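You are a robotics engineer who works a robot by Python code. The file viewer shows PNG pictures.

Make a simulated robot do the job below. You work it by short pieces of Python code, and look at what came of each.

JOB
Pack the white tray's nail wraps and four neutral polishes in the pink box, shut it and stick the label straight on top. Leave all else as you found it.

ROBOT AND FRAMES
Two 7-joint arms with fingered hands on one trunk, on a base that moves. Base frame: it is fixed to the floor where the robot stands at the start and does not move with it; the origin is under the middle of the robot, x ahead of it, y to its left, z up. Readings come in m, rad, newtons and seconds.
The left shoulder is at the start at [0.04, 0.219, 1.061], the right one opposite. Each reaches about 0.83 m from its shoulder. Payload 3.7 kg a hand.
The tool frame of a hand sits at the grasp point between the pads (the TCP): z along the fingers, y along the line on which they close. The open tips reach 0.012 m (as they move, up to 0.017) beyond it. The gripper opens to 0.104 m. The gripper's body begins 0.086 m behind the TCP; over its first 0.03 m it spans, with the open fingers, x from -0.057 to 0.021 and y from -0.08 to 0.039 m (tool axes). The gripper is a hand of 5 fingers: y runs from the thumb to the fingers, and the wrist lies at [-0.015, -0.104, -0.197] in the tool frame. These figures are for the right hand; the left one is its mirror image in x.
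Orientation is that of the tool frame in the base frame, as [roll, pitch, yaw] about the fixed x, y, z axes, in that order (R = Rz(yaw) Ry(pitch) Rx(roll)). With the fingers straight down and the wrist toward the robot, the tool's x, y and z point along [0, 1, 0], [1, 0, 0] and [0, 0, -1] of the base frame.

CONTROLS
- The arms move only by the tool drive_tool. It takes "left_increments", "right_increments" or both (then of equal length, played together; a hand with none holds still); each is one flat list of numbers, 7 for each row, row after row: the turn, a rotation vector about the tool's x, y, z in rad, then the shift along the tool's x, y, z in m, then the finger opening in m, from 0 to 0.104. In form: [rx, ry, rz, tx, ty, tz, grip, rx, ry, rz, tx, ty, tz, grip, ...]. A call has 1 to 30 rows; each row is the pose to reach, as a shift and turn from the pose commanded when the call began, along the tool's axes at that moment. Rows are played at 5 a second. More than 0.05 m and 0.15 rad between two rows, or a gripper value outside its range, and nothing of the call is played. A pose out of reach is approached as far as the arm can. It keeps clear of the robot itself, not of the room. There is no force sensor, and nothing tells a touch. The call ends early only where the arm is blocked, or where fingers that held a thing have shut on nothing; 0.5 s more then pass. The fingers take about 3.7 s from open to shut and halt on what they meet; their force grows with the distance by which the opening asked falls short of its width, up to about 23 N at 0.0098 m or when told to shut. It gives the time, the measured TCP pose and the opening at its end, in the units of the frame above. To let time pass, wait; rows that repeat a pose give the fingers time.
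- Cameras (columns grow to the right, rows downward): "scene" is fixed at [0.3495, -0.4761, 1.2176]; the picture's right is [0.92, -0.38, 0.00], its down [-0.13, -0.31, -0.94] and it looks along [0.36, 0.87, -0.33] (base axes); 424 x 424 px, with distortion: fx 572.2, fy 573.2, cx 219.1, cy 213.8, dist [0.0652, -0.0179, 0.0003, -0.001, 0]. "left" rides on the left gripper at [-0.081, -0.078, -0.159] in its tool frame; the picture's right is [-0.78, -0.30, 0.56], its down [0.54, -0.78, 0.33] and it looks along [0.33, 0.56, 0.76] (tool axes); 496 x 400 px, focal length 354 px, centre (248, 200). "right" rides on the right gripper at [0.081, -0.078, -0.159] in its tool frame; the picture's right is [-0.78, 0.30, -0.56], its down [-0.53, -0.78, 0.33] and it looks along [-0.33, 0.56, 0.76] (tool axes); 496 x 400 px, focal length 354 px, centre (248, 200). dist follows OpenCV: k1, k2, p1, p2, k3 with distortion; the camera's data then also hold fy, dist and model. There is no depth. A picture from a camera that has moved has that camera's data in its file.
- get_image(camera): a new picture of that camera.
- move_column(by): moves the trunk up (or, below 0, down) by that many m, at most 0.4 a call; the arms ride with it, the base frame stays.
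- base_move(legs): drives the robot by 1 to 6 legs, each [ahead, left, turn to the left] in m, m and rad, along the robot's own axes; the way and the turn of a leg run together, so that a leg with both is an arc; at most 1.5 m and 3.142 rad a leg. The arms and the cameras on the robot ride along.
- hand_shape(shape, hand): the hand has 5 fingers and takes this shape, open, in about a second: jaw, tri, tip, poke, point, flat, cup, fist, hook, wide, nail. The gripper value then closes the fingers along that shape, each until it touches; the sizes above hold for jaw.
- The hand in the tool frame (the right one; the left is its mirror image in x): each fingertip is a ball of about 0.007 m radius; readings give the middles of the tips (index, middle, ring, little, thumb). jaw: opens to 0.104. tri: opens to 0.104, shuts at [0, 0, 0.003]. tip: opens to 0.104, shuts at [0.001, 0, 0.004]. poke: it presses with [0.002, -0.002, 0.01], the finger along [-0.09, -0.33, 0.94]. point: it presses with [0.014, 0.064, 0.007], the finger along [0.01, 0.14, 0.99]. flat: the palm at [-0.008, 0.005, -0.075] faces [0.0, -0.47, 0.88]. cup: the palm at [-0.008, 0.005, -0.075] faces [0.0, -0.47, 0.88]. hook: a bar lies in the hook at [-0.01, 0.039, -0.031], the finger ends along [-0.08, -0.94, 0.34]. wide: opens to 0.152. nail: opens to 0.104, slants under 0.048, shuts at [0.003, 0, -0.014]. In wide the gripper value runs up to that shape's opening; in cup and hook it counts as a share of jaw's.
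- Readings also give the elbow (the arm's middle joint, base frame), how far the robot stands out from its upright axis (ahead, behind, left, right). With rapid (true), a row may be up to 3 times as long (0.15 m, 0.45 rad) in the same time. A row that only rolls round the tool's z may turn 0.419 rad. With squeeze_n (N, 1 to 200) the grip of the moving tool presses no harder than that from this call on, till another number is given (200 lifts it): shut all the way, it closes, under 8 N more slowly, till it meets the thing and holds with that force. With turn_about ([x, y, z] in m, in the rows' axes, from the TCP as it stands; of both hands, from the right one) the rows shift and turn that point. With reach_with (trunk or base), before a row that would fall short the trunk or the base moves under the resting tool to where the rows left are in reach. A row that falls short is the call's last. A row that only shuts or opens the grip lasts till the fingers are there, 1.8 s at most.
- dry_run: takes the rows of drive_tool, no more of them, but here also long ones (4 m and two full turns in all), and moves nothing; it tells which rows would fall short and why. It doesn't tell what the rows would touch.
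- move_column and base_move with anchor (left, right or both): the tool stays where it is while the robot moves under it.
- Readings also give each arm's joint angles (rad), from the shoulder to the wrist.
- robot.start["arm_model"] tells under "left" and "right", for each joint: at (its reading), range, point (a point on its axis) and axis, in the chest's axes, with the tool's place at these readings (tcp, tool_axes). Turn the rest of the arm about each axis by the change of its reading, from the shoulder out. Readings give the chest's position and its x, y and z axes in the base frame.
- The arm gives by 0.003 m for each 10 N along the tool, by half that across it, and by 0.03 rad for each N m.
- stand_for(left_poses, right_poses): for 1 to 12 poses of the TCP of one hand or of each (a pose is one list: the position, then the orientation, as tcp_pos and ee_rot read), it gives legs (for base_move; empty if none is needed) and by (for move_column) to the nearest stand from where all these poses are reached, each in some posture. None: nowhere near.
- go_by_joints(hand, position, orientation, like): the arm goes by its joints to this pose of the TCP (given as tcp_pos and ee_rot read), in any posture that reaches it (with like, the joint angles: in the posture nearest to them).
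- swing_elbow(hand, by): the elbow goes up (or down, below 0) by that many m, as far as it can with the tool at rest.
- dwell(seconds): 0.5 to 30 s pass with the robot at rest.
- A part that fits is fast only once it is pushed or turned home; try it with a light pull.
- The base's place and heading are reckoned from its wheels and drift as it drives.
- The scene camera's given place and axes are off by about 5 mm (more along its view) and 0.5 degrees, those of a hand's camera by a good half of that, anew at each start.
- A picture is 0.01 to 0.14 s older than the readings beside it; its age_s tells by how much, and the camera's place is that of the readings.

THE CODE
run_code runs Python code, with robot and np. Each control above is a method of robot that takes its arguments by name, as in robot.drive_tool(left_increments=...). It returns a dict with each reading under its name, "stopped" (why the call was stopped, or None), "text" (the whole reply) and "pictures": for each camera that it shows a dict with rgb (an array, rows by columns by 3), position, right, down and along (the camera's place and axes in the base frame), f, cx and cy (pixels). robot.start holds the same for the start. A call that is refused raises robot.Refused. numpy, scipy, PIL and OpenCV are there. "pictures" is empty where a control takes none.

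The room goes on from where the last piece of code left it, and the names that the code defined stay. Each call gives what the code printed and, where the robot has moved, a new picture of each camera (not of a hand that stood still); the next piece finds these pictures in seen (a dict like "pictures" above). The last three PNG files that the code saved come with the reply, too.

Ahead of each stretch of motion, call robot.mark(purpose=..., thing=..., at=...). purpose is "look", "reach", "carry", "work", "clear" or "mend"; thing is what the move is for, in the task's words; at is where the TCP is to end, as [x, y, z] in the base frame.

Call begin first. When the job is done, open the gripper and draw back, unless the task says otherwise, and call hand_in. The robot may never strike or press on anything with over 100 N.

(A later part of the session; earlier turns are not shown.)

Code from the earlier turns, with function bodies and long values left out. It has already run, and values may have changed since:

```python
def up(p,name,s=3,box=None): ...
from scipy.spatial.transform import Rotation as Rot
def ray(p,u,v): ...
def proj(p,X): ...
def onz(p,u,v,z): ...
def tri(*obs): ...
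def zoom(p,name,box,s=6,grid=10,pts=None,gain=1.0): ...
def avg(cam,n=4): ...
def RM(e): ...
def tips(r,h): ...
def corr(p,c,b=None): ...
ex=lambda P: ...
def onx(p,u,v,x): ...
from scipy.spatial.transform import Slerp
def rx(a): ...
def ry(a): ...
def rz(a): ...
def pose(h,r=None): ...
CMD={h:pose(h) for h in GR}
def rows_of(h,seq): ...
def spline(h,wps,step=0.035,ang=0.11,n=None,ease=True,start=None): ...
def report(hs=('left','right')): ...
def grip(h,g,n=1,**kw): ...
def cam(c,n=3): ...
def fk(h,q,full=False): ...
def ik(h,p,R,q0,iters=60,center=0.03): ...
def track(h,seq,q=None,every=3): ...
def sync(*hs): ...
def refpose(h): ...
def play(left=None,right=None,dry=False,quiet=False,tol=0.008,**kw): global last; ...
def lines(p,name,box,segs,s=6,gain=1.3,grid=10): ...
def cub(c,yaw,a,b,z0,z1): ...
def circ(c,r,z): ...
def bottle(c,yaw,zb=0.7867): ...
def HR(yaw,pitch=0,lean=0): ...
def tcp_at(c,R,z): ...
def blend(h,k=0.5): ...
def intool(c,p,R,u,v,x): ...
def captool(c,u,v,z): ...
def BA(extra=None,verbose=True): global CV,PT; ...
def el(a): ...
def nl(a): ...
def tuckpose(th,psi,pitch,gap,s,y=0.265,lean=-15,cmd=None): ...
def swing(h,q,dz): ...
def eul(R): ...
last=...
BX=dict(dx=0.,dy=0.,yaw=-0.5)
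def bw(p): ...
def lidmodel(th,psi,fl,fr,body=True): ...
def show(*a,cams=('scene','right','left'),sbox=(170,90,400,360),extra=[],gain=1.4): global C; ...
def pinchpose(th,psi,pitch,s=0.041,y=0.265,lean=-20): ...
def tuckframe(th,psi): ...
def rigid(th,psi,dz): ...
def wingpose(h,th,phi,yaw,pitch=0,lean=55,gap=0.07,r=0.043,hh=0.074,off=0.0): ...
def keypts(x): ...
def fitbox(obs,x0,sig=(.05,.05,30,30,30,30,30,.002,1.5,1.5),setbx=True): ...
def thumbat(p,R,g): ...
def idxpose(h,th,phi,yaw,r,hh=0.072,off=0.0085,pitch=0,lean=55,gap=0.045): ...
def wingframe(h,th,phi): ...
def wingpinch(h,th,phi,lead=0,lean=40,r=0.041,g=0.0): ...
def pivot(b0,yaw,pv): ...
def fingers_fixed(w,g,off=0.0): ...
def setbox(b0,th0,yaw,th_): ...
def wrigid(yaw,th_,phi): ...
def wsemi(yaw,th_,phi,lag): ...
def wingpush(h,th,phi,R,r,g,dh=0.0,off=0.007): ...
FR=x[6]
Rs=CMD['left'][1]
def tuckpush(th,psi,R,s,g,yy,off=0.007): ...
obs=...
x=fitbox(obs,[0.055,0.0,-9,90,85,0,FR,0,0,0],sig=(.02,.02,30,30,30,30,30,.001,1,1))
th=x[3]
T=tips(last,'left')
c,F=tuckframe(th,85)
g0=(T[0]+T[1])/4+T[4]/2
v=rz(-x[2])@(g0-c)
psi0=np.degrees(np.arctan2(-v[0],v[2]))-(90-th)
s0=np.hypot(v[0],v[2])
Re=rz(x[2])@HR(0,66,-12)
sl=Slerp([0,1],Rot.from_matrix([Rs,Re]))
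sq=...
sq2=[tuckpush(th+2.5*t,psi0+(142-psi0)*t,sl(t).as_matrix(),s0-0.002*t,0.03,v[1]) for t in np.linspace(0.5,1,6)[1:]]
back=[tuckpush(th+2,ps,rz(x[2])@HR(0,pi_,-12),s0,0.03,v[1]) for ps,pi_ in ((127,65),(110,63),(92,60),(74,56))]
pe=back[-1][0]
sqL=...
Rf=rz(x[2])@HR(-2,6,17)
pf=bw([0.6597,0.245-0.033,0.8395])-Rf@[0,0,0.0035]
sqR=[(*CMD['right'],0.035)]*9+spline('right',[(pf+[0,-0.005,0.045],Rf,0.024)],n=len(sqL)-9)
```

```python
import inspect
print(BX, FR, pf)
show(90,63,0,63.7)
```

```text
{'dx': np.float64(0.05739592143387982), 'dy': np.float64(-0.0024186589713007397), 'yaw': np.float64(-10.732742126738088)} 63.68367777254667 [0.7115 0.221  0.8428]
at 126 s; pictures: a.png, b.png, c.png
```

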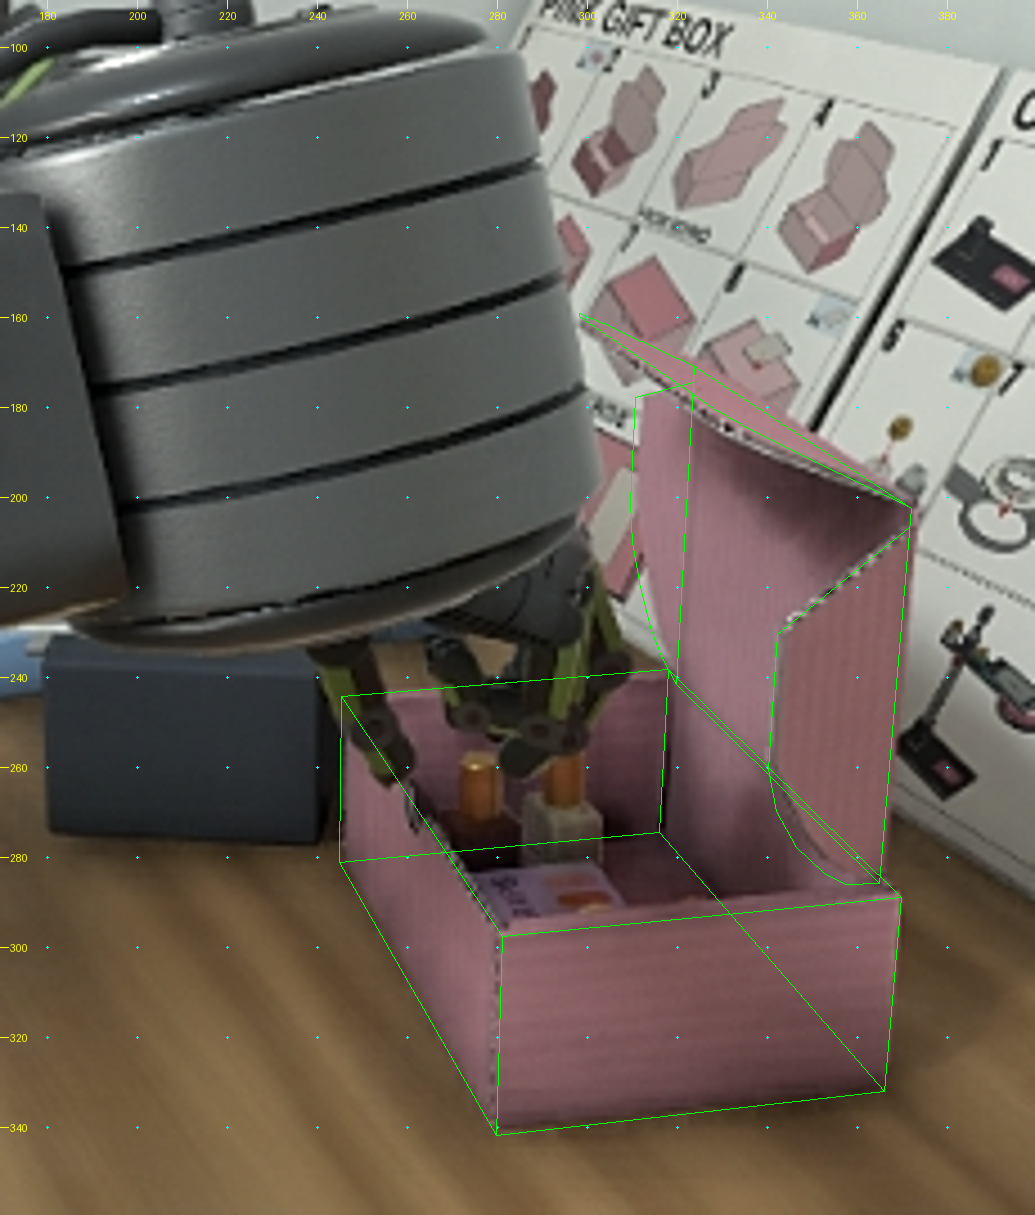

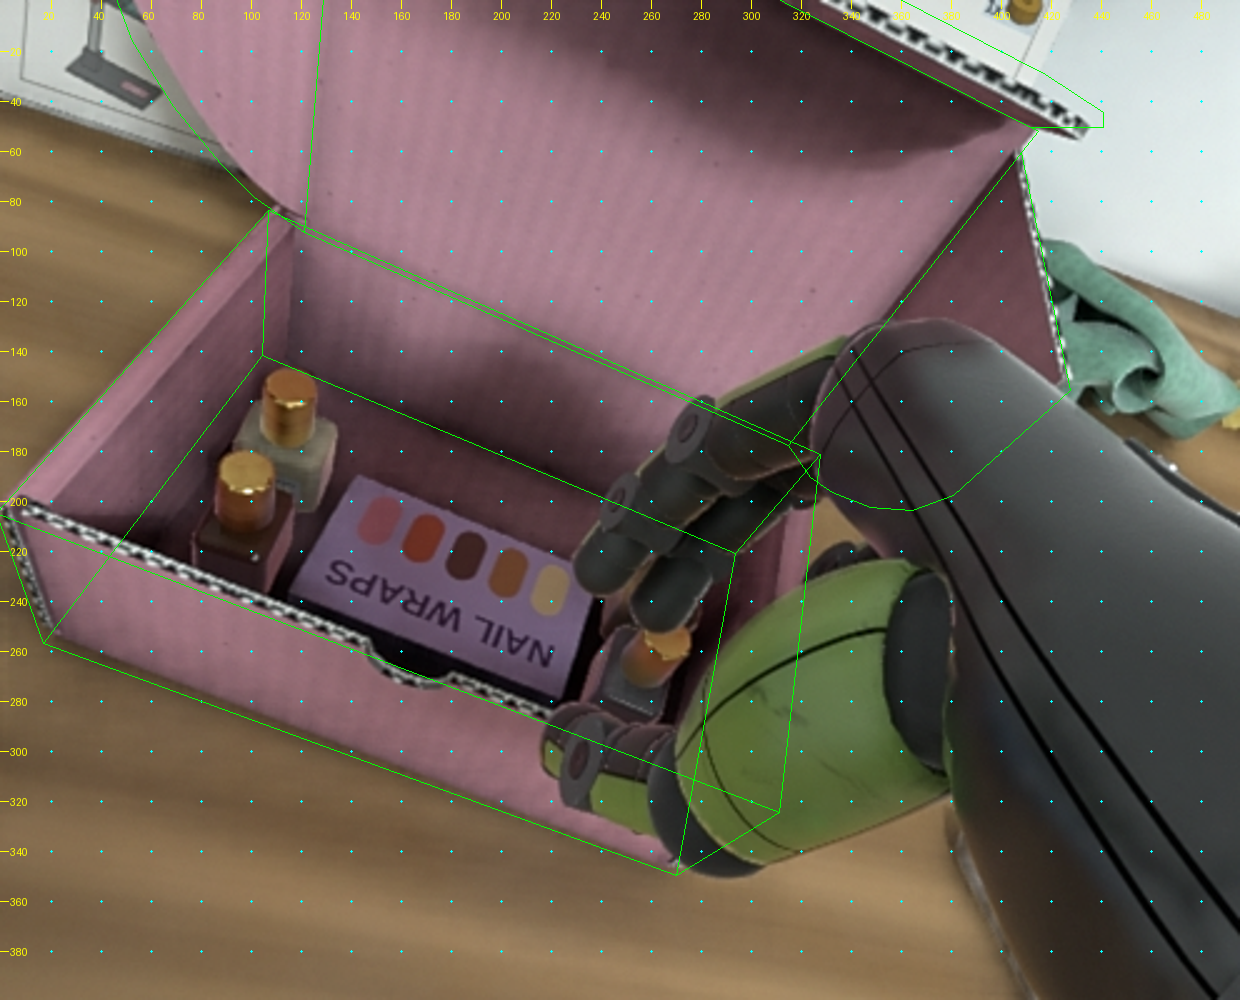

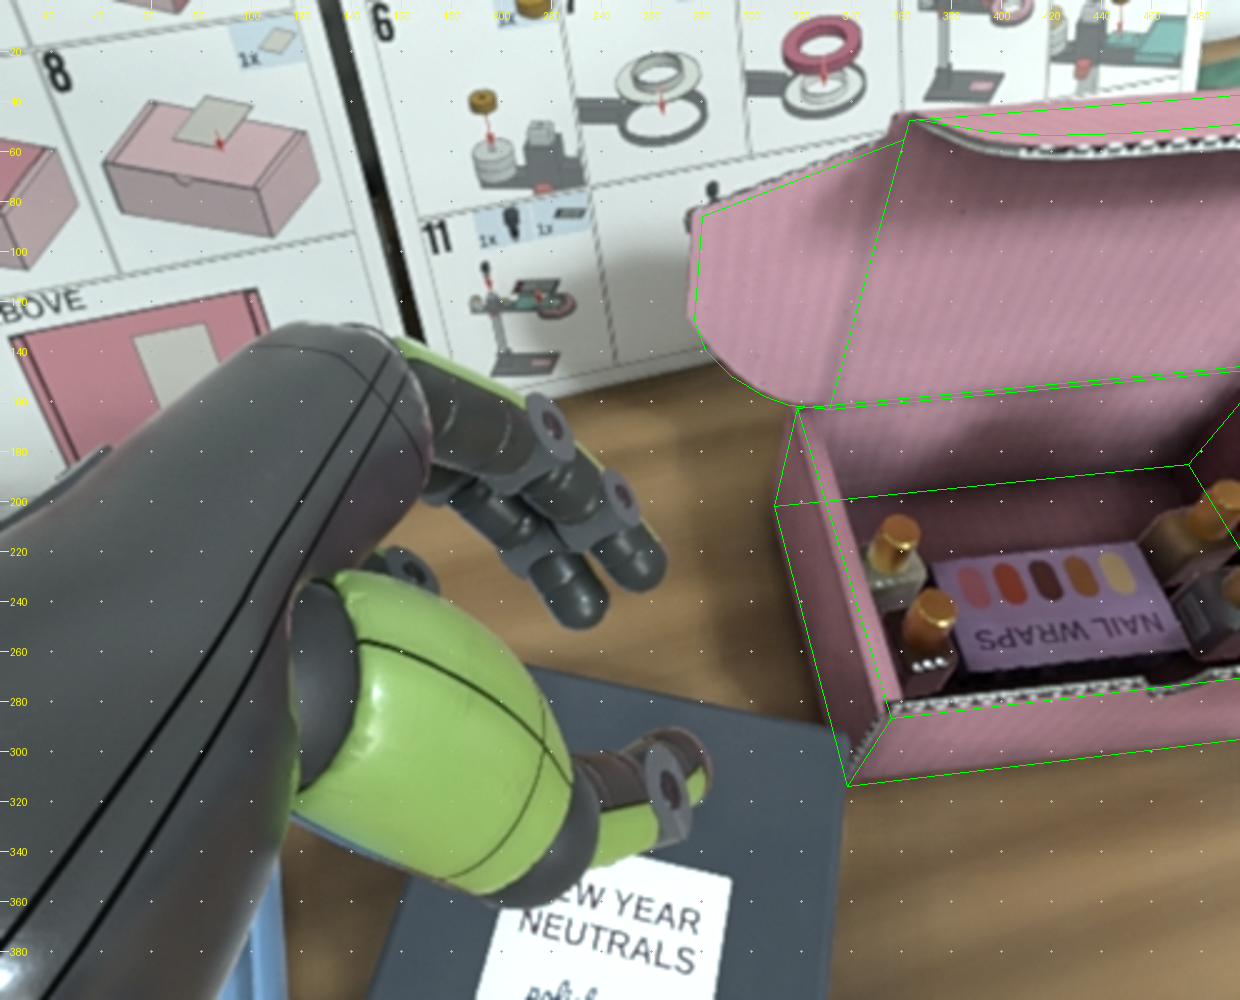

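```python
obs=[('right','FLt',(3,203)),('right','FLb',(21,254)),('right','BLt',(109,82)),('right','nL',(147,256)),('right','nR',(183,270)),
('left','FLt',(355,283)),('left','cL',(359,45)),('left','wL2',(276,84)),('left','wL1',(274,126)),('left','BLt',(317,162)),
('scene','FRt',(281,297)),('scene','FRb',(280,341)),('scene','BRt',(369.5,288)),('scene','cR',(373,201))]
x=fitbox(obs,[BX['dx'],BX['dy'],BX['yaw'],90,63,0,63.7,0,0,0])
print(BX)
Rf=rz(BX['yaw'])@HR(-2,6,17); pf=bw([0.6597,0.212,0.8395])-Rf@[0,0,0.0035]
print(pf,pose('right')[0], CMD['right'][0])
print(tips(last,'right'))
print(last['text'])
```

```text
{'dx': 0.0599, 'dy': -0.004, 'yaw': -11.0793, 'th': 90.9021, 'psi': 63.0, 'fl': -1.1025, 'fr': 63.7, 'dz': 0.0, 'ra': -0.9572, 'rb': -0.2388}
[-1.8 -0.7  0.5  0.4 -0.   1.2 -1.2 -0.2  0.3  0.1 -1.2  1.1 -0.3  0.8  1.5 -0.1  1.5 -0.5  0.9 -0.6  1.4 -0.6  1.5 -0.   1.7 -0.4  0.8 -0.3]
{'dx': np.float64(0.05991046500415076), 'dy': np.float64(-0.004040847342817045), 'yaw': np.float64(-11.079343511502001)}
[0.7139 0.2198 0.8428] [0.7123 0.2167 0.8882] [0.7115 0.216  0.8878]
[[0.7332 0.2223 0.8889]
 [0.7298 0.205  0.8836]
 [0.6921 0.1798 0.9327]
 [0.6877 0.1678 0.9354]
 [0.6929 0.2222 0.8832]]
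clock: 125.6
left_tcp_pos: [0.7359, 0.4386, 0.9456]
left_ee_rot: [3.139, 0.609, 1.568]
left_finger_gap: 0.03
left_shape: tri
left_fingertips: [[-0.0089, 0.0215, 0.004], [0.009, 0.0219, 0.0039], [0.0247, -0.0067, -0.0552], [0.0359, -0.0086, -0.0615], [0.0002, -0.0226, 0.0039]]
left_joint angles: [1.721, 1.11, -1.648, 1.564, 1.845, -0.791, 0.578]
left_elbow: [0.3594, 0.673, 1.0825]
right_tcp_pos: [0.7123, 0.2167, 0.8882]
right_ee_rot: [3.029, -0.295, 1.376]
right_finger_gap: 0.0231
right_shape: tri
right_fingertips: [[0.0093, 0.0191, 0.0043], [-0.0091, 0.0191, 0.0042], [-0.0254, -0.0065, -0.0553], [-0.0367, -0.0078, -0.0618], [0.0001, -0.0206, 0.003]]
right_joint angles: [1.77, 0.272, -1.805, 1.717, -2.229, 1.237, -1.192]
right_elbow: [0.5051, -0.1079, 1.1173]
left joints allow a turn about the tool's z of: [1.571, -2.269]
right joints allow a turn about the tool's z of: [2.094, -1.047]
trunk travel left (down, up): [-0.298, 0.174]
robot x, y, heading: [0.1603, 0.1773, -0.003]
stands out: [0.635, 0.399, 0.56, 0.345]
chest position: [0.1623, 0.1788, 1.0594]
chest axes: [[1.0, 0.0, -0.0021], [0.0, 1.0, -0.0015], [0.0021, 0.0015, 1.0]]
at 126 s; pictures: none, as the robot has not moved
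```

```python
robot.mark(purpose="reach",thing="pink box (front wall)",at=pf.tolist())
s=spline('right',[(pf+[0,0,0.022],Rf,0.024),(pf,Rf,0.022)],step=0.02)
play(right=s,quiet=True)
grip('right',0.0,1,squeeze_n=16)
print(tips(last,'right'))
show(90,63,0,63.7)
```

```text
>> right joints allow a turn about the tool's z of: [2.094, -2.269]
>> right joints allow a turn about the tool's z of: [2.094, -2.269]
right tcp [0.7135 0.2202 0.8424] err mm [-0.4  0.4 -0.4] rot err [-0.1 -0.1  0.1] gap 0.0018 q [1.688, 0.248, -1.854, 1.688, -2.327, 1.201, -1.138] elbow [0.5099, -0.0993, 1.0941]
[[0.722  0.2281 0.8417]
 [0.7182 0.2104 0.8377]
 [0.6923 0.1836 0.8884]
 [0.6889 0.1721 0.8915]
 [0.707  0.2217 0.84  ]]
at 129 s; pictures: scene, right, a.png, b.png, c.png
```

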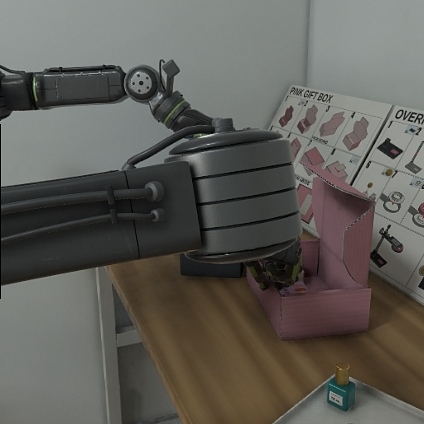

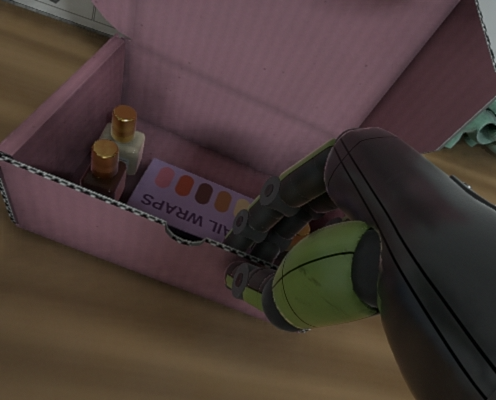

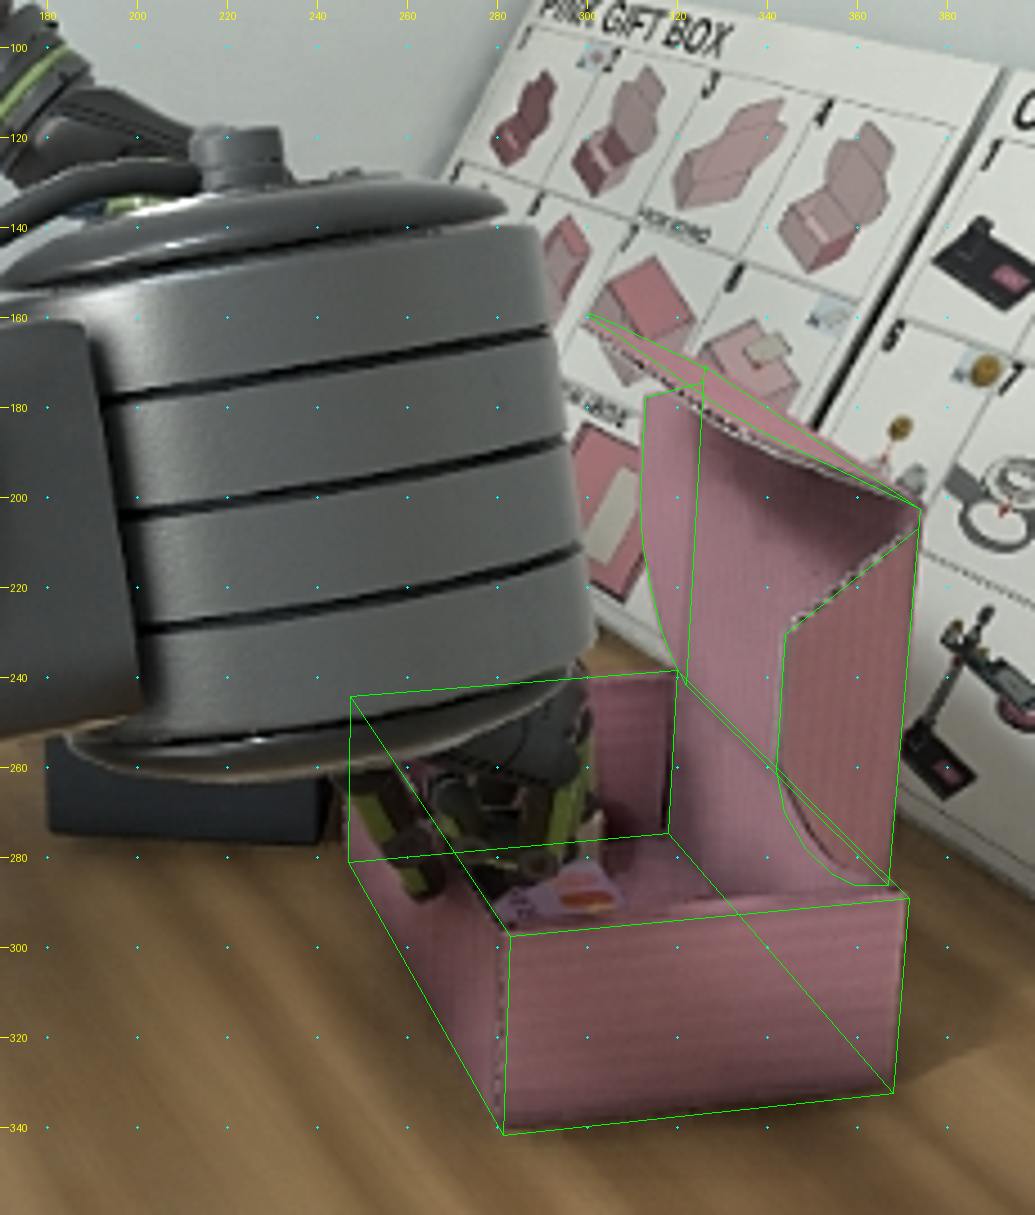

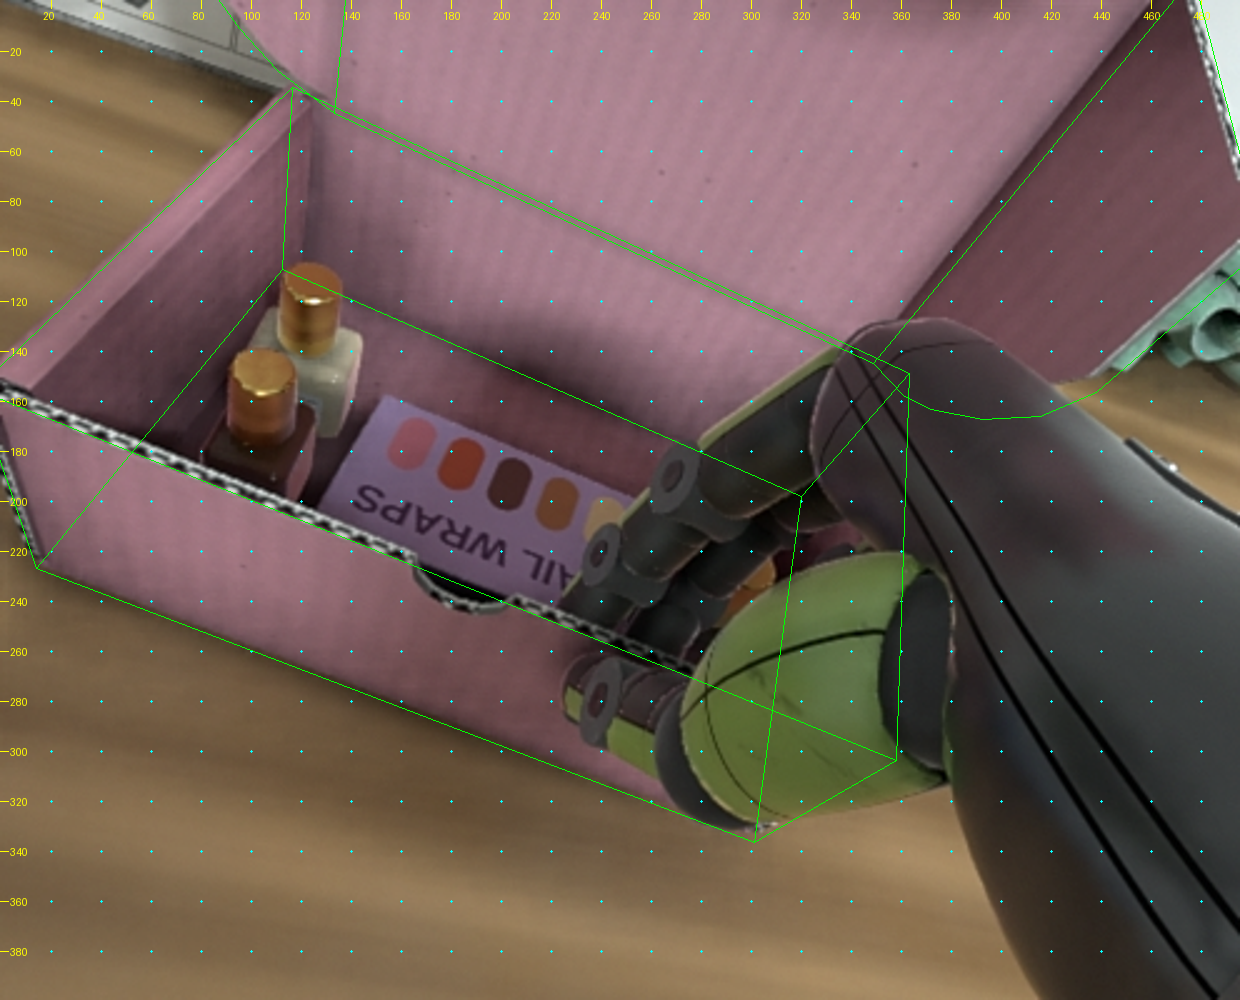

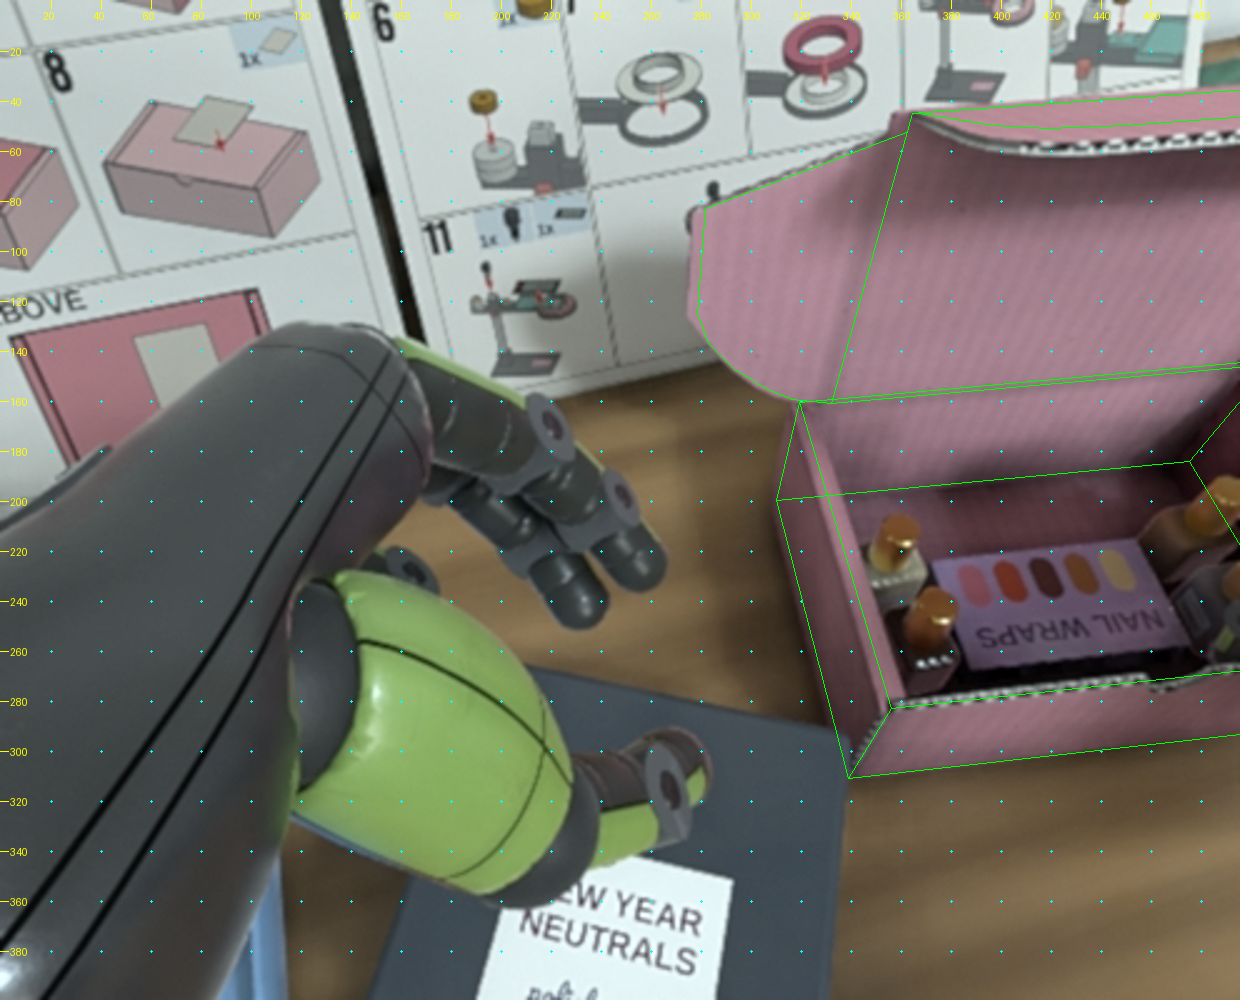

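```python
B0=dict(BX)
BX.update(dx=-0.010,dy=-0.005,yaw=0.0)
Rf2=HR(-2,6,17); pf2=bw([0.6597,0.212,0.8390])-Rf2@[0,0,0.0035]
robot.mark(purpose="carry",thing="pink box",at=pf2.tolist())
sr=spline('right',[(pf2,Rf2,0.0)],n=9)
sl=spline('left',[(np.array([0.774,0.418,0.934]),HR(0,0,-33),0.036)],n=9)
play(left=sl,right=sr)
show(90,63,0,63.7)
```

```text
>> left joints allow a turn about the tool's z of: [1.396, -1.92]
>> right joints allow a turn about the tool's z of: [5.061, -2.269]
left tcp [0.7736 0.4165 0.9359] err mm [-0.4 -1.5  1.9] rot err [-0.  -0.2 -0.3] gap 0.0356 q [1.691, 0.965, -1.644, 1.419, 1.819, -0.782, 0.571] elbow [0.3945, 0.6452, 1.0846]
right tcp [0.65   0.2061 0.8429] err mm [0.7 0.1 0.6] rot err [0.1 0.1 0.2] gap 0.0 q [1.71, 0.389, -1.869, 1.97, -2.388, 1.157, -1.162] elbow [0.5016, -0.1436, 1.0944]
at 131 s; pictures: scene, right, left, a.png, b.png, c.png
```

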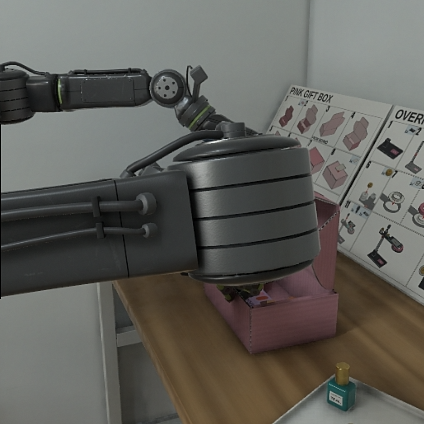

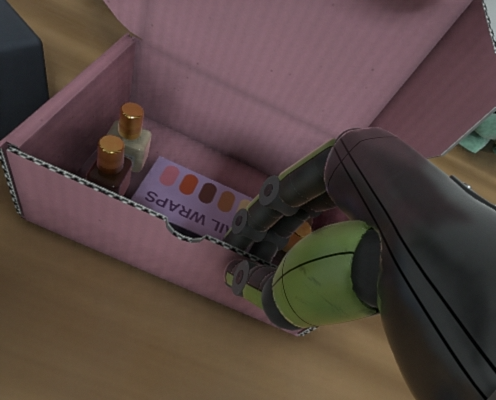

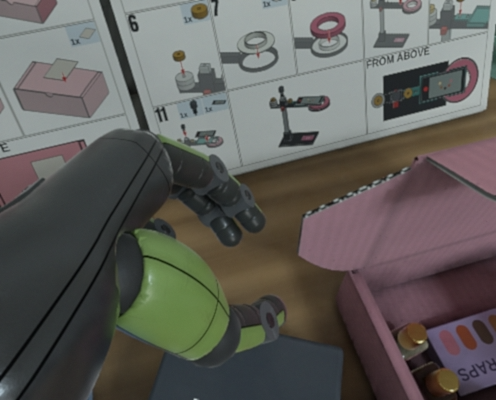

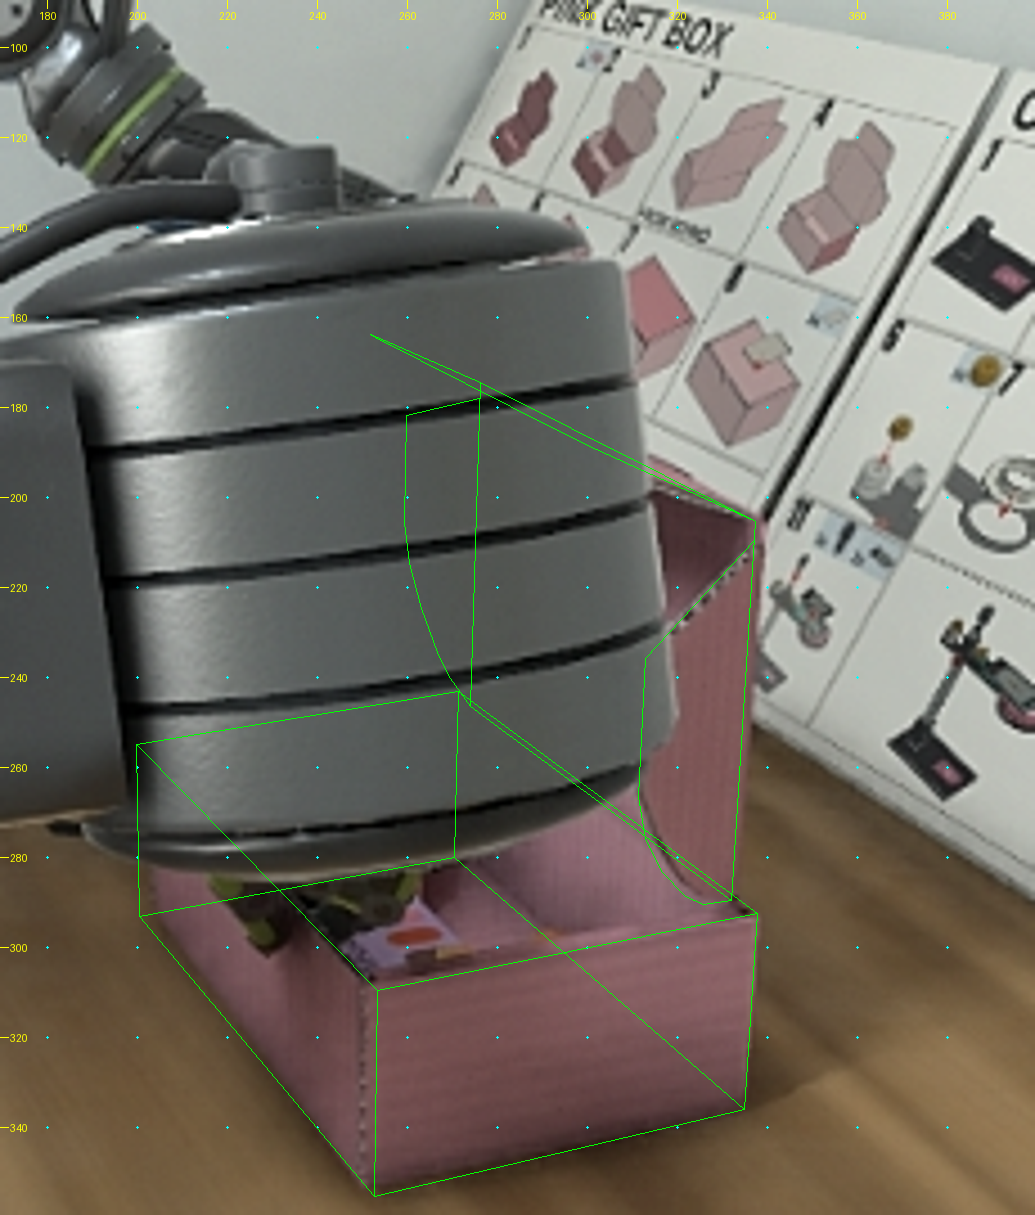

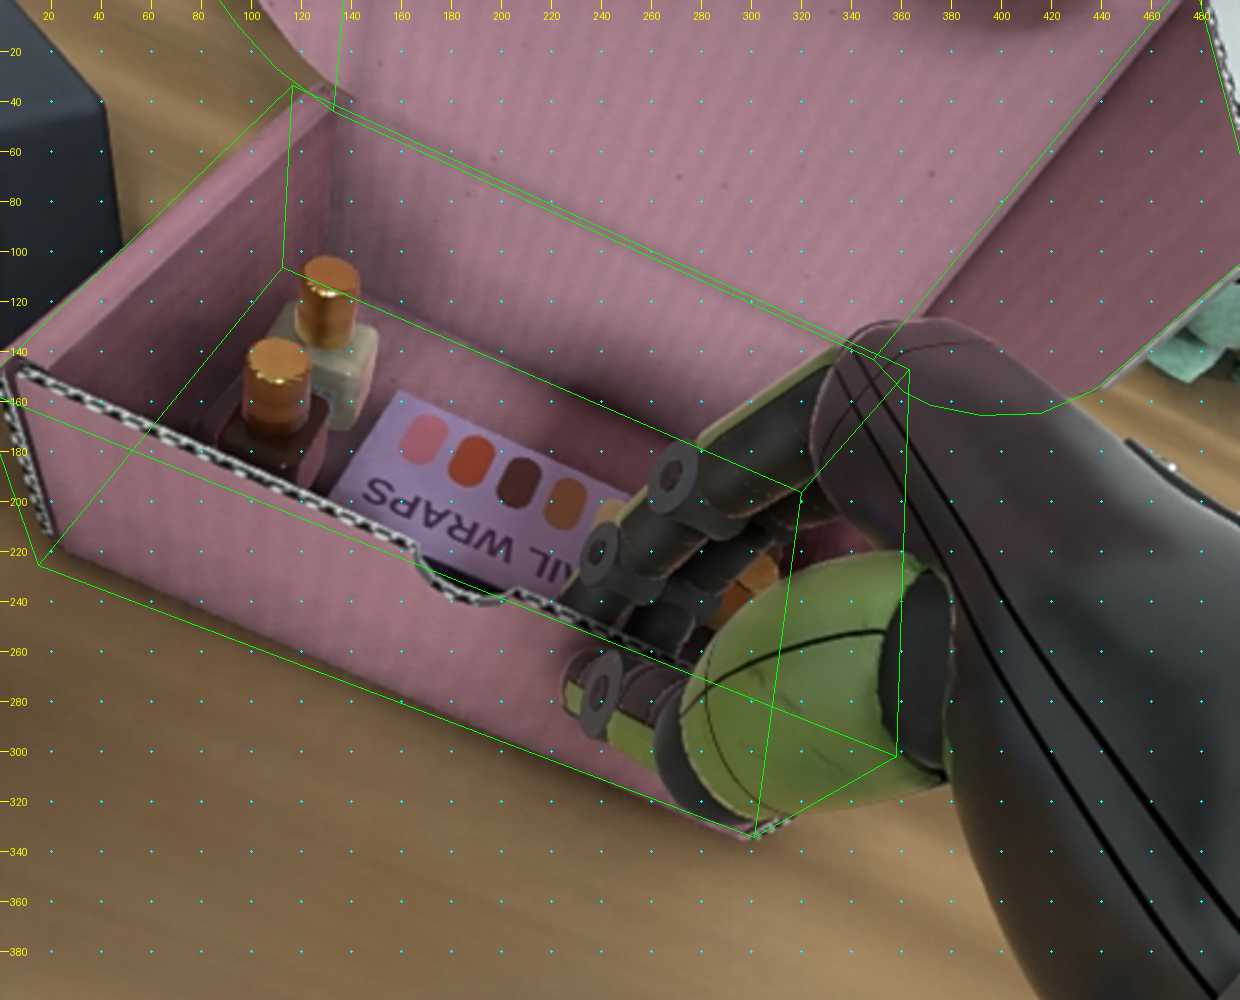

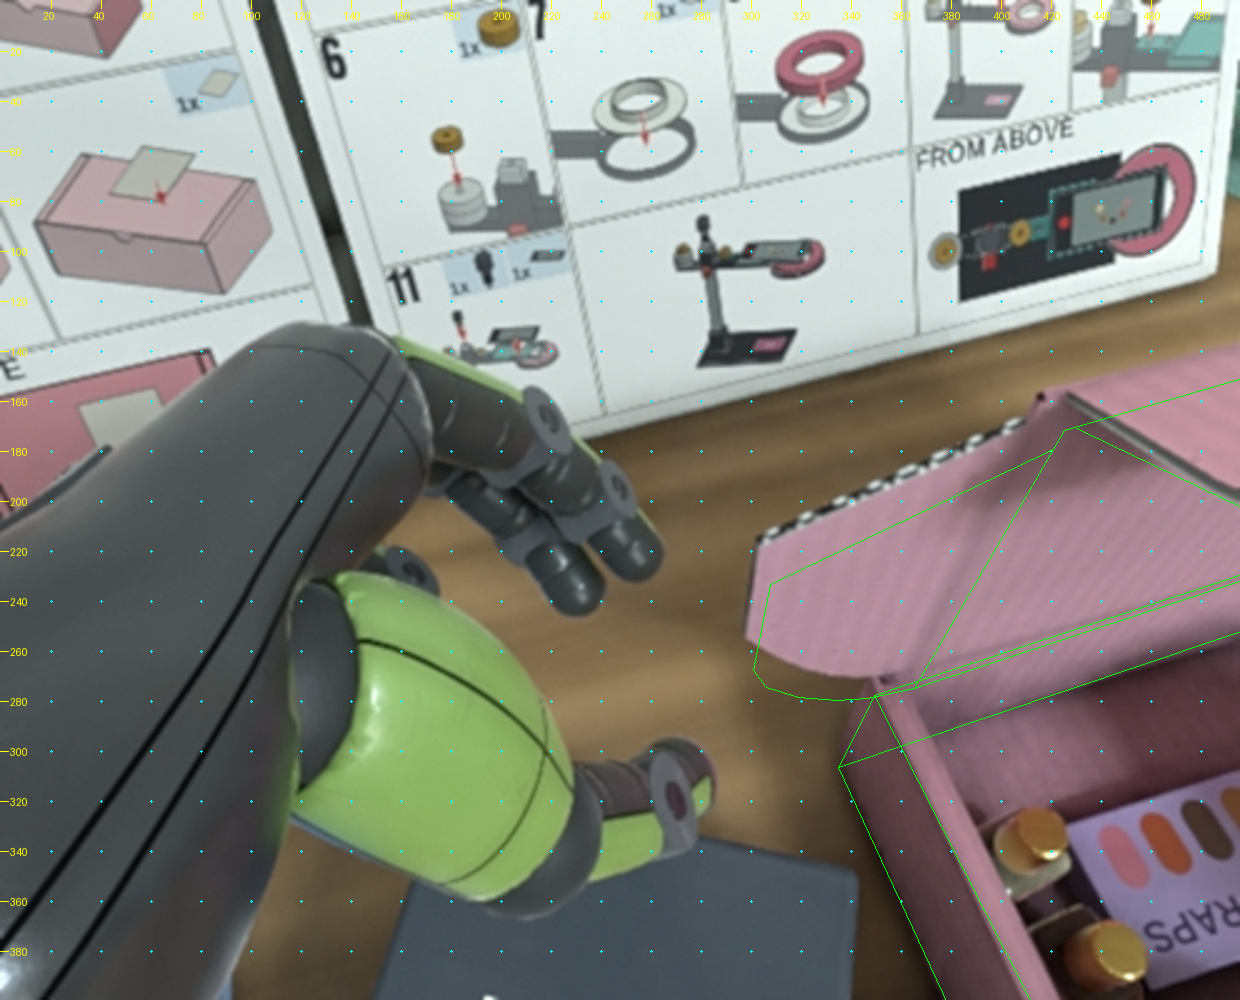

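```python
obs=[('right','FLt',(3,146)),('right','FLb',(20,215)),('right','BLt',(128,33)),('right','nL',(166,219)),('right','nR',(206,237)),
('left','cL',(418,158)),('left','wL2',(303,216)),('left','wL1',(298,251)),('left','BLt',(349,270)),
('scene','FRt',(250,309)),('scene','FRb',(250,355)),('scene','BRt',(336,293)),('scene','cR',(338.5,205.5))]
x=fitbox(obs,[BX['dx'],BX['dy'],BX['yaw'],90,63,0,63.7,0,0,0])
th=x[3]
wp=wingpinch('left',th,0,lead=0,lean=33,r=0.041,g=0.03); print(wp[0])
seq=[wp]+[wingpinch('left',th,a,lead=0,lean=33,r=0.041,g=0.0) for a in (15,30,45)]
seq+=[wingpush('left',th,a,rz(BX['yaw'])@HR(45,0,-33),0.036,0.03) for a in (60,75,90,105,115)]
for w in seq: print(np.round(w[0],3))
play(left=seq,dry=True)
track('left',seq,every=1)
```

```text
{'dx': -0.0068, 'dy': -0.0073, 'yaw': -2.8548, 'th': 91.316, 'psi': 63.0, 'fl': -0.6198, 'fr': 63.7, 'dz': -0.0011, 'ra': -0.7706, 'rb': -0.2174}
[-3.9  0.1  2.5  2.3 -0.5  1.4 -2.6 -1.8  0.3 -0.8  0.1  0.5  1.  -1.1  1.4  0.3  0.6 -2.2  1.5  0.3  1.3  0.3  2.3  0.7  0.7  0.1]
[0.7884 0.3642 0.9279]
[0.788 0.364 0.928]
[0.777 0.363 0.928]
[0.767 0.36  0.928]
[0.757 0.353 0.929]
[0.743 0.335 0.929]
[0.738 0.329 0.929]
[0.733 0.322 0.929]
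[0.731 0.314 0.929]
[0.73  0.307 0.929]
9 rows: every row is in reach
left fingertips at the last pose, as now bent (base frame): [[0.755, 0.317, 0.931], [0.745, 0.328, 0.921], [0.691, 0.34, 0.962], [0.681, 0.349, 0.962], [0.712, 0.289, 0.927]]
0 [ 1.66  0.83 -1.62  1.35  1.8  -0.79  0.6 ] 0.0 elbow [0.43 0.62 1.08] wrist [0.69 0.49 1.09]
1 [ 1.76  0.88 -1.75  1.59  1.41 -0.76  1.23] 0.0 elbow [0.41 0.63 1.1 ] wrist [0.65 0.46 1.09]
2 [ 1.78  0.87 -1.76  1.75  1.08 -0.94  1.76] 0.0 elbow [0.42 0.63 1.1 ] wrist [0.62 0.42 1.09]
3 [ 1.77  0.8  -1.73  1.83  0.92 -1.22  2.12] 0.0 elbow [0.43 0.61 1.1 ] wrist [0.6  0.37 1.09]
4 [ 1.74  0.79 -1.7   1.9   0.86 -1.28  2.19] 0.0 elbow [0.44 0.61 1.1 ] wrist [0.59 0.35 1.09]
5 [ 1.71  0.78 -1.66  1.93  0.85 -1.31  2.19] 0.0 elbow [0.44 0.61 1.09] wrist [0.58 0.35 1.09]
6 [ 1.69  0.77 -1.63  1.94  0.84 -1.35  2.2 ] 0.0 elbow [0.44 0.6  1.09] wrist [0.58 0.34 1.09]
7 [ 1.67  0.75 -1.61  1.94  0.83 -1.38  2.21] 0.0 elbow [0.45 0.6  1.08] wrist [0.57 0.33 1.09]
8 [ 1.65  0.73 -1.58  1.94  0.82 -1.4   2.21] 0.0 elbow [0.45 0.59 1.08] wrist [0.57 0.33 1.09]
at 131 s; pictures: scene
```

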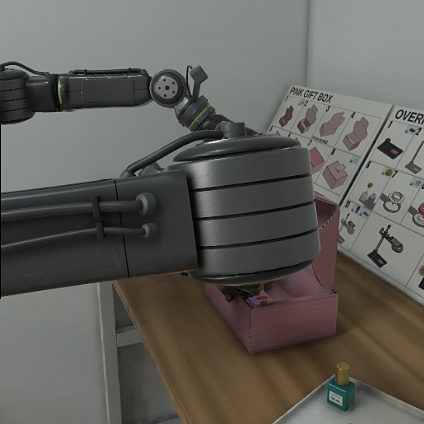

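```python
th=91.0
wp=wingpinch('left',th,0,lead=0,lean=33,r=0.044,g=0.026)
robot.mark(purpose="reach",thing="left side flap of the pink box's lid",at=wp[0].tolist())
s=spline('left',[(wp[0]+[-0.003,0.03,0.004],wp[1],0.034),wp],step=0.02)
play(left=s,quiet=True)
grip('left',0.0,1,squeeze_n=16)
seq=[wingpinch('left',th,a,lead=0.22*a,lean=33,r=0.044,g=0.0) for a in (3,8,14,20,26,32,38,44,48)]
robot.mark(purpose="work",thing="left side flap of the pink box's lid",at=seq[-1][0].tolist())
play(left=seq)
show(th,63,48,63.7)
```

```text
>> left joints allow a turn about the tool's z of: [1.222, -1.745]
>> left joints allow a turn about the tool's z of: [1.222, -1.745]
left tcp [0.7895 0.368  0.928 ] err mm [1.4 0.8 0.1] rot err [ 0.2 -0.2 -0.1] gap 0.0001 q [1.7, 0.833, -1.681, 1.354, 1.834, -0.768, 0.588] elbow [0.4236, 0.6193, 1.0825]
>> left joints allow a turn about the tool's z of: [6.283, -1.222]
left tcp [0.7512 0.3539 0.9289] err mm [-1.9  0.4  0.4] rot err [-0.2 -0.2  0.1] gap 0.0001 q [1.866, 0.695, -1.854, 1.85, 0.927, -1.389, 2.421] elbow [0.4464, 0.5861, 1.1288]
at 136 s; pictures: scene, left, a.png, b.png, c.png
```

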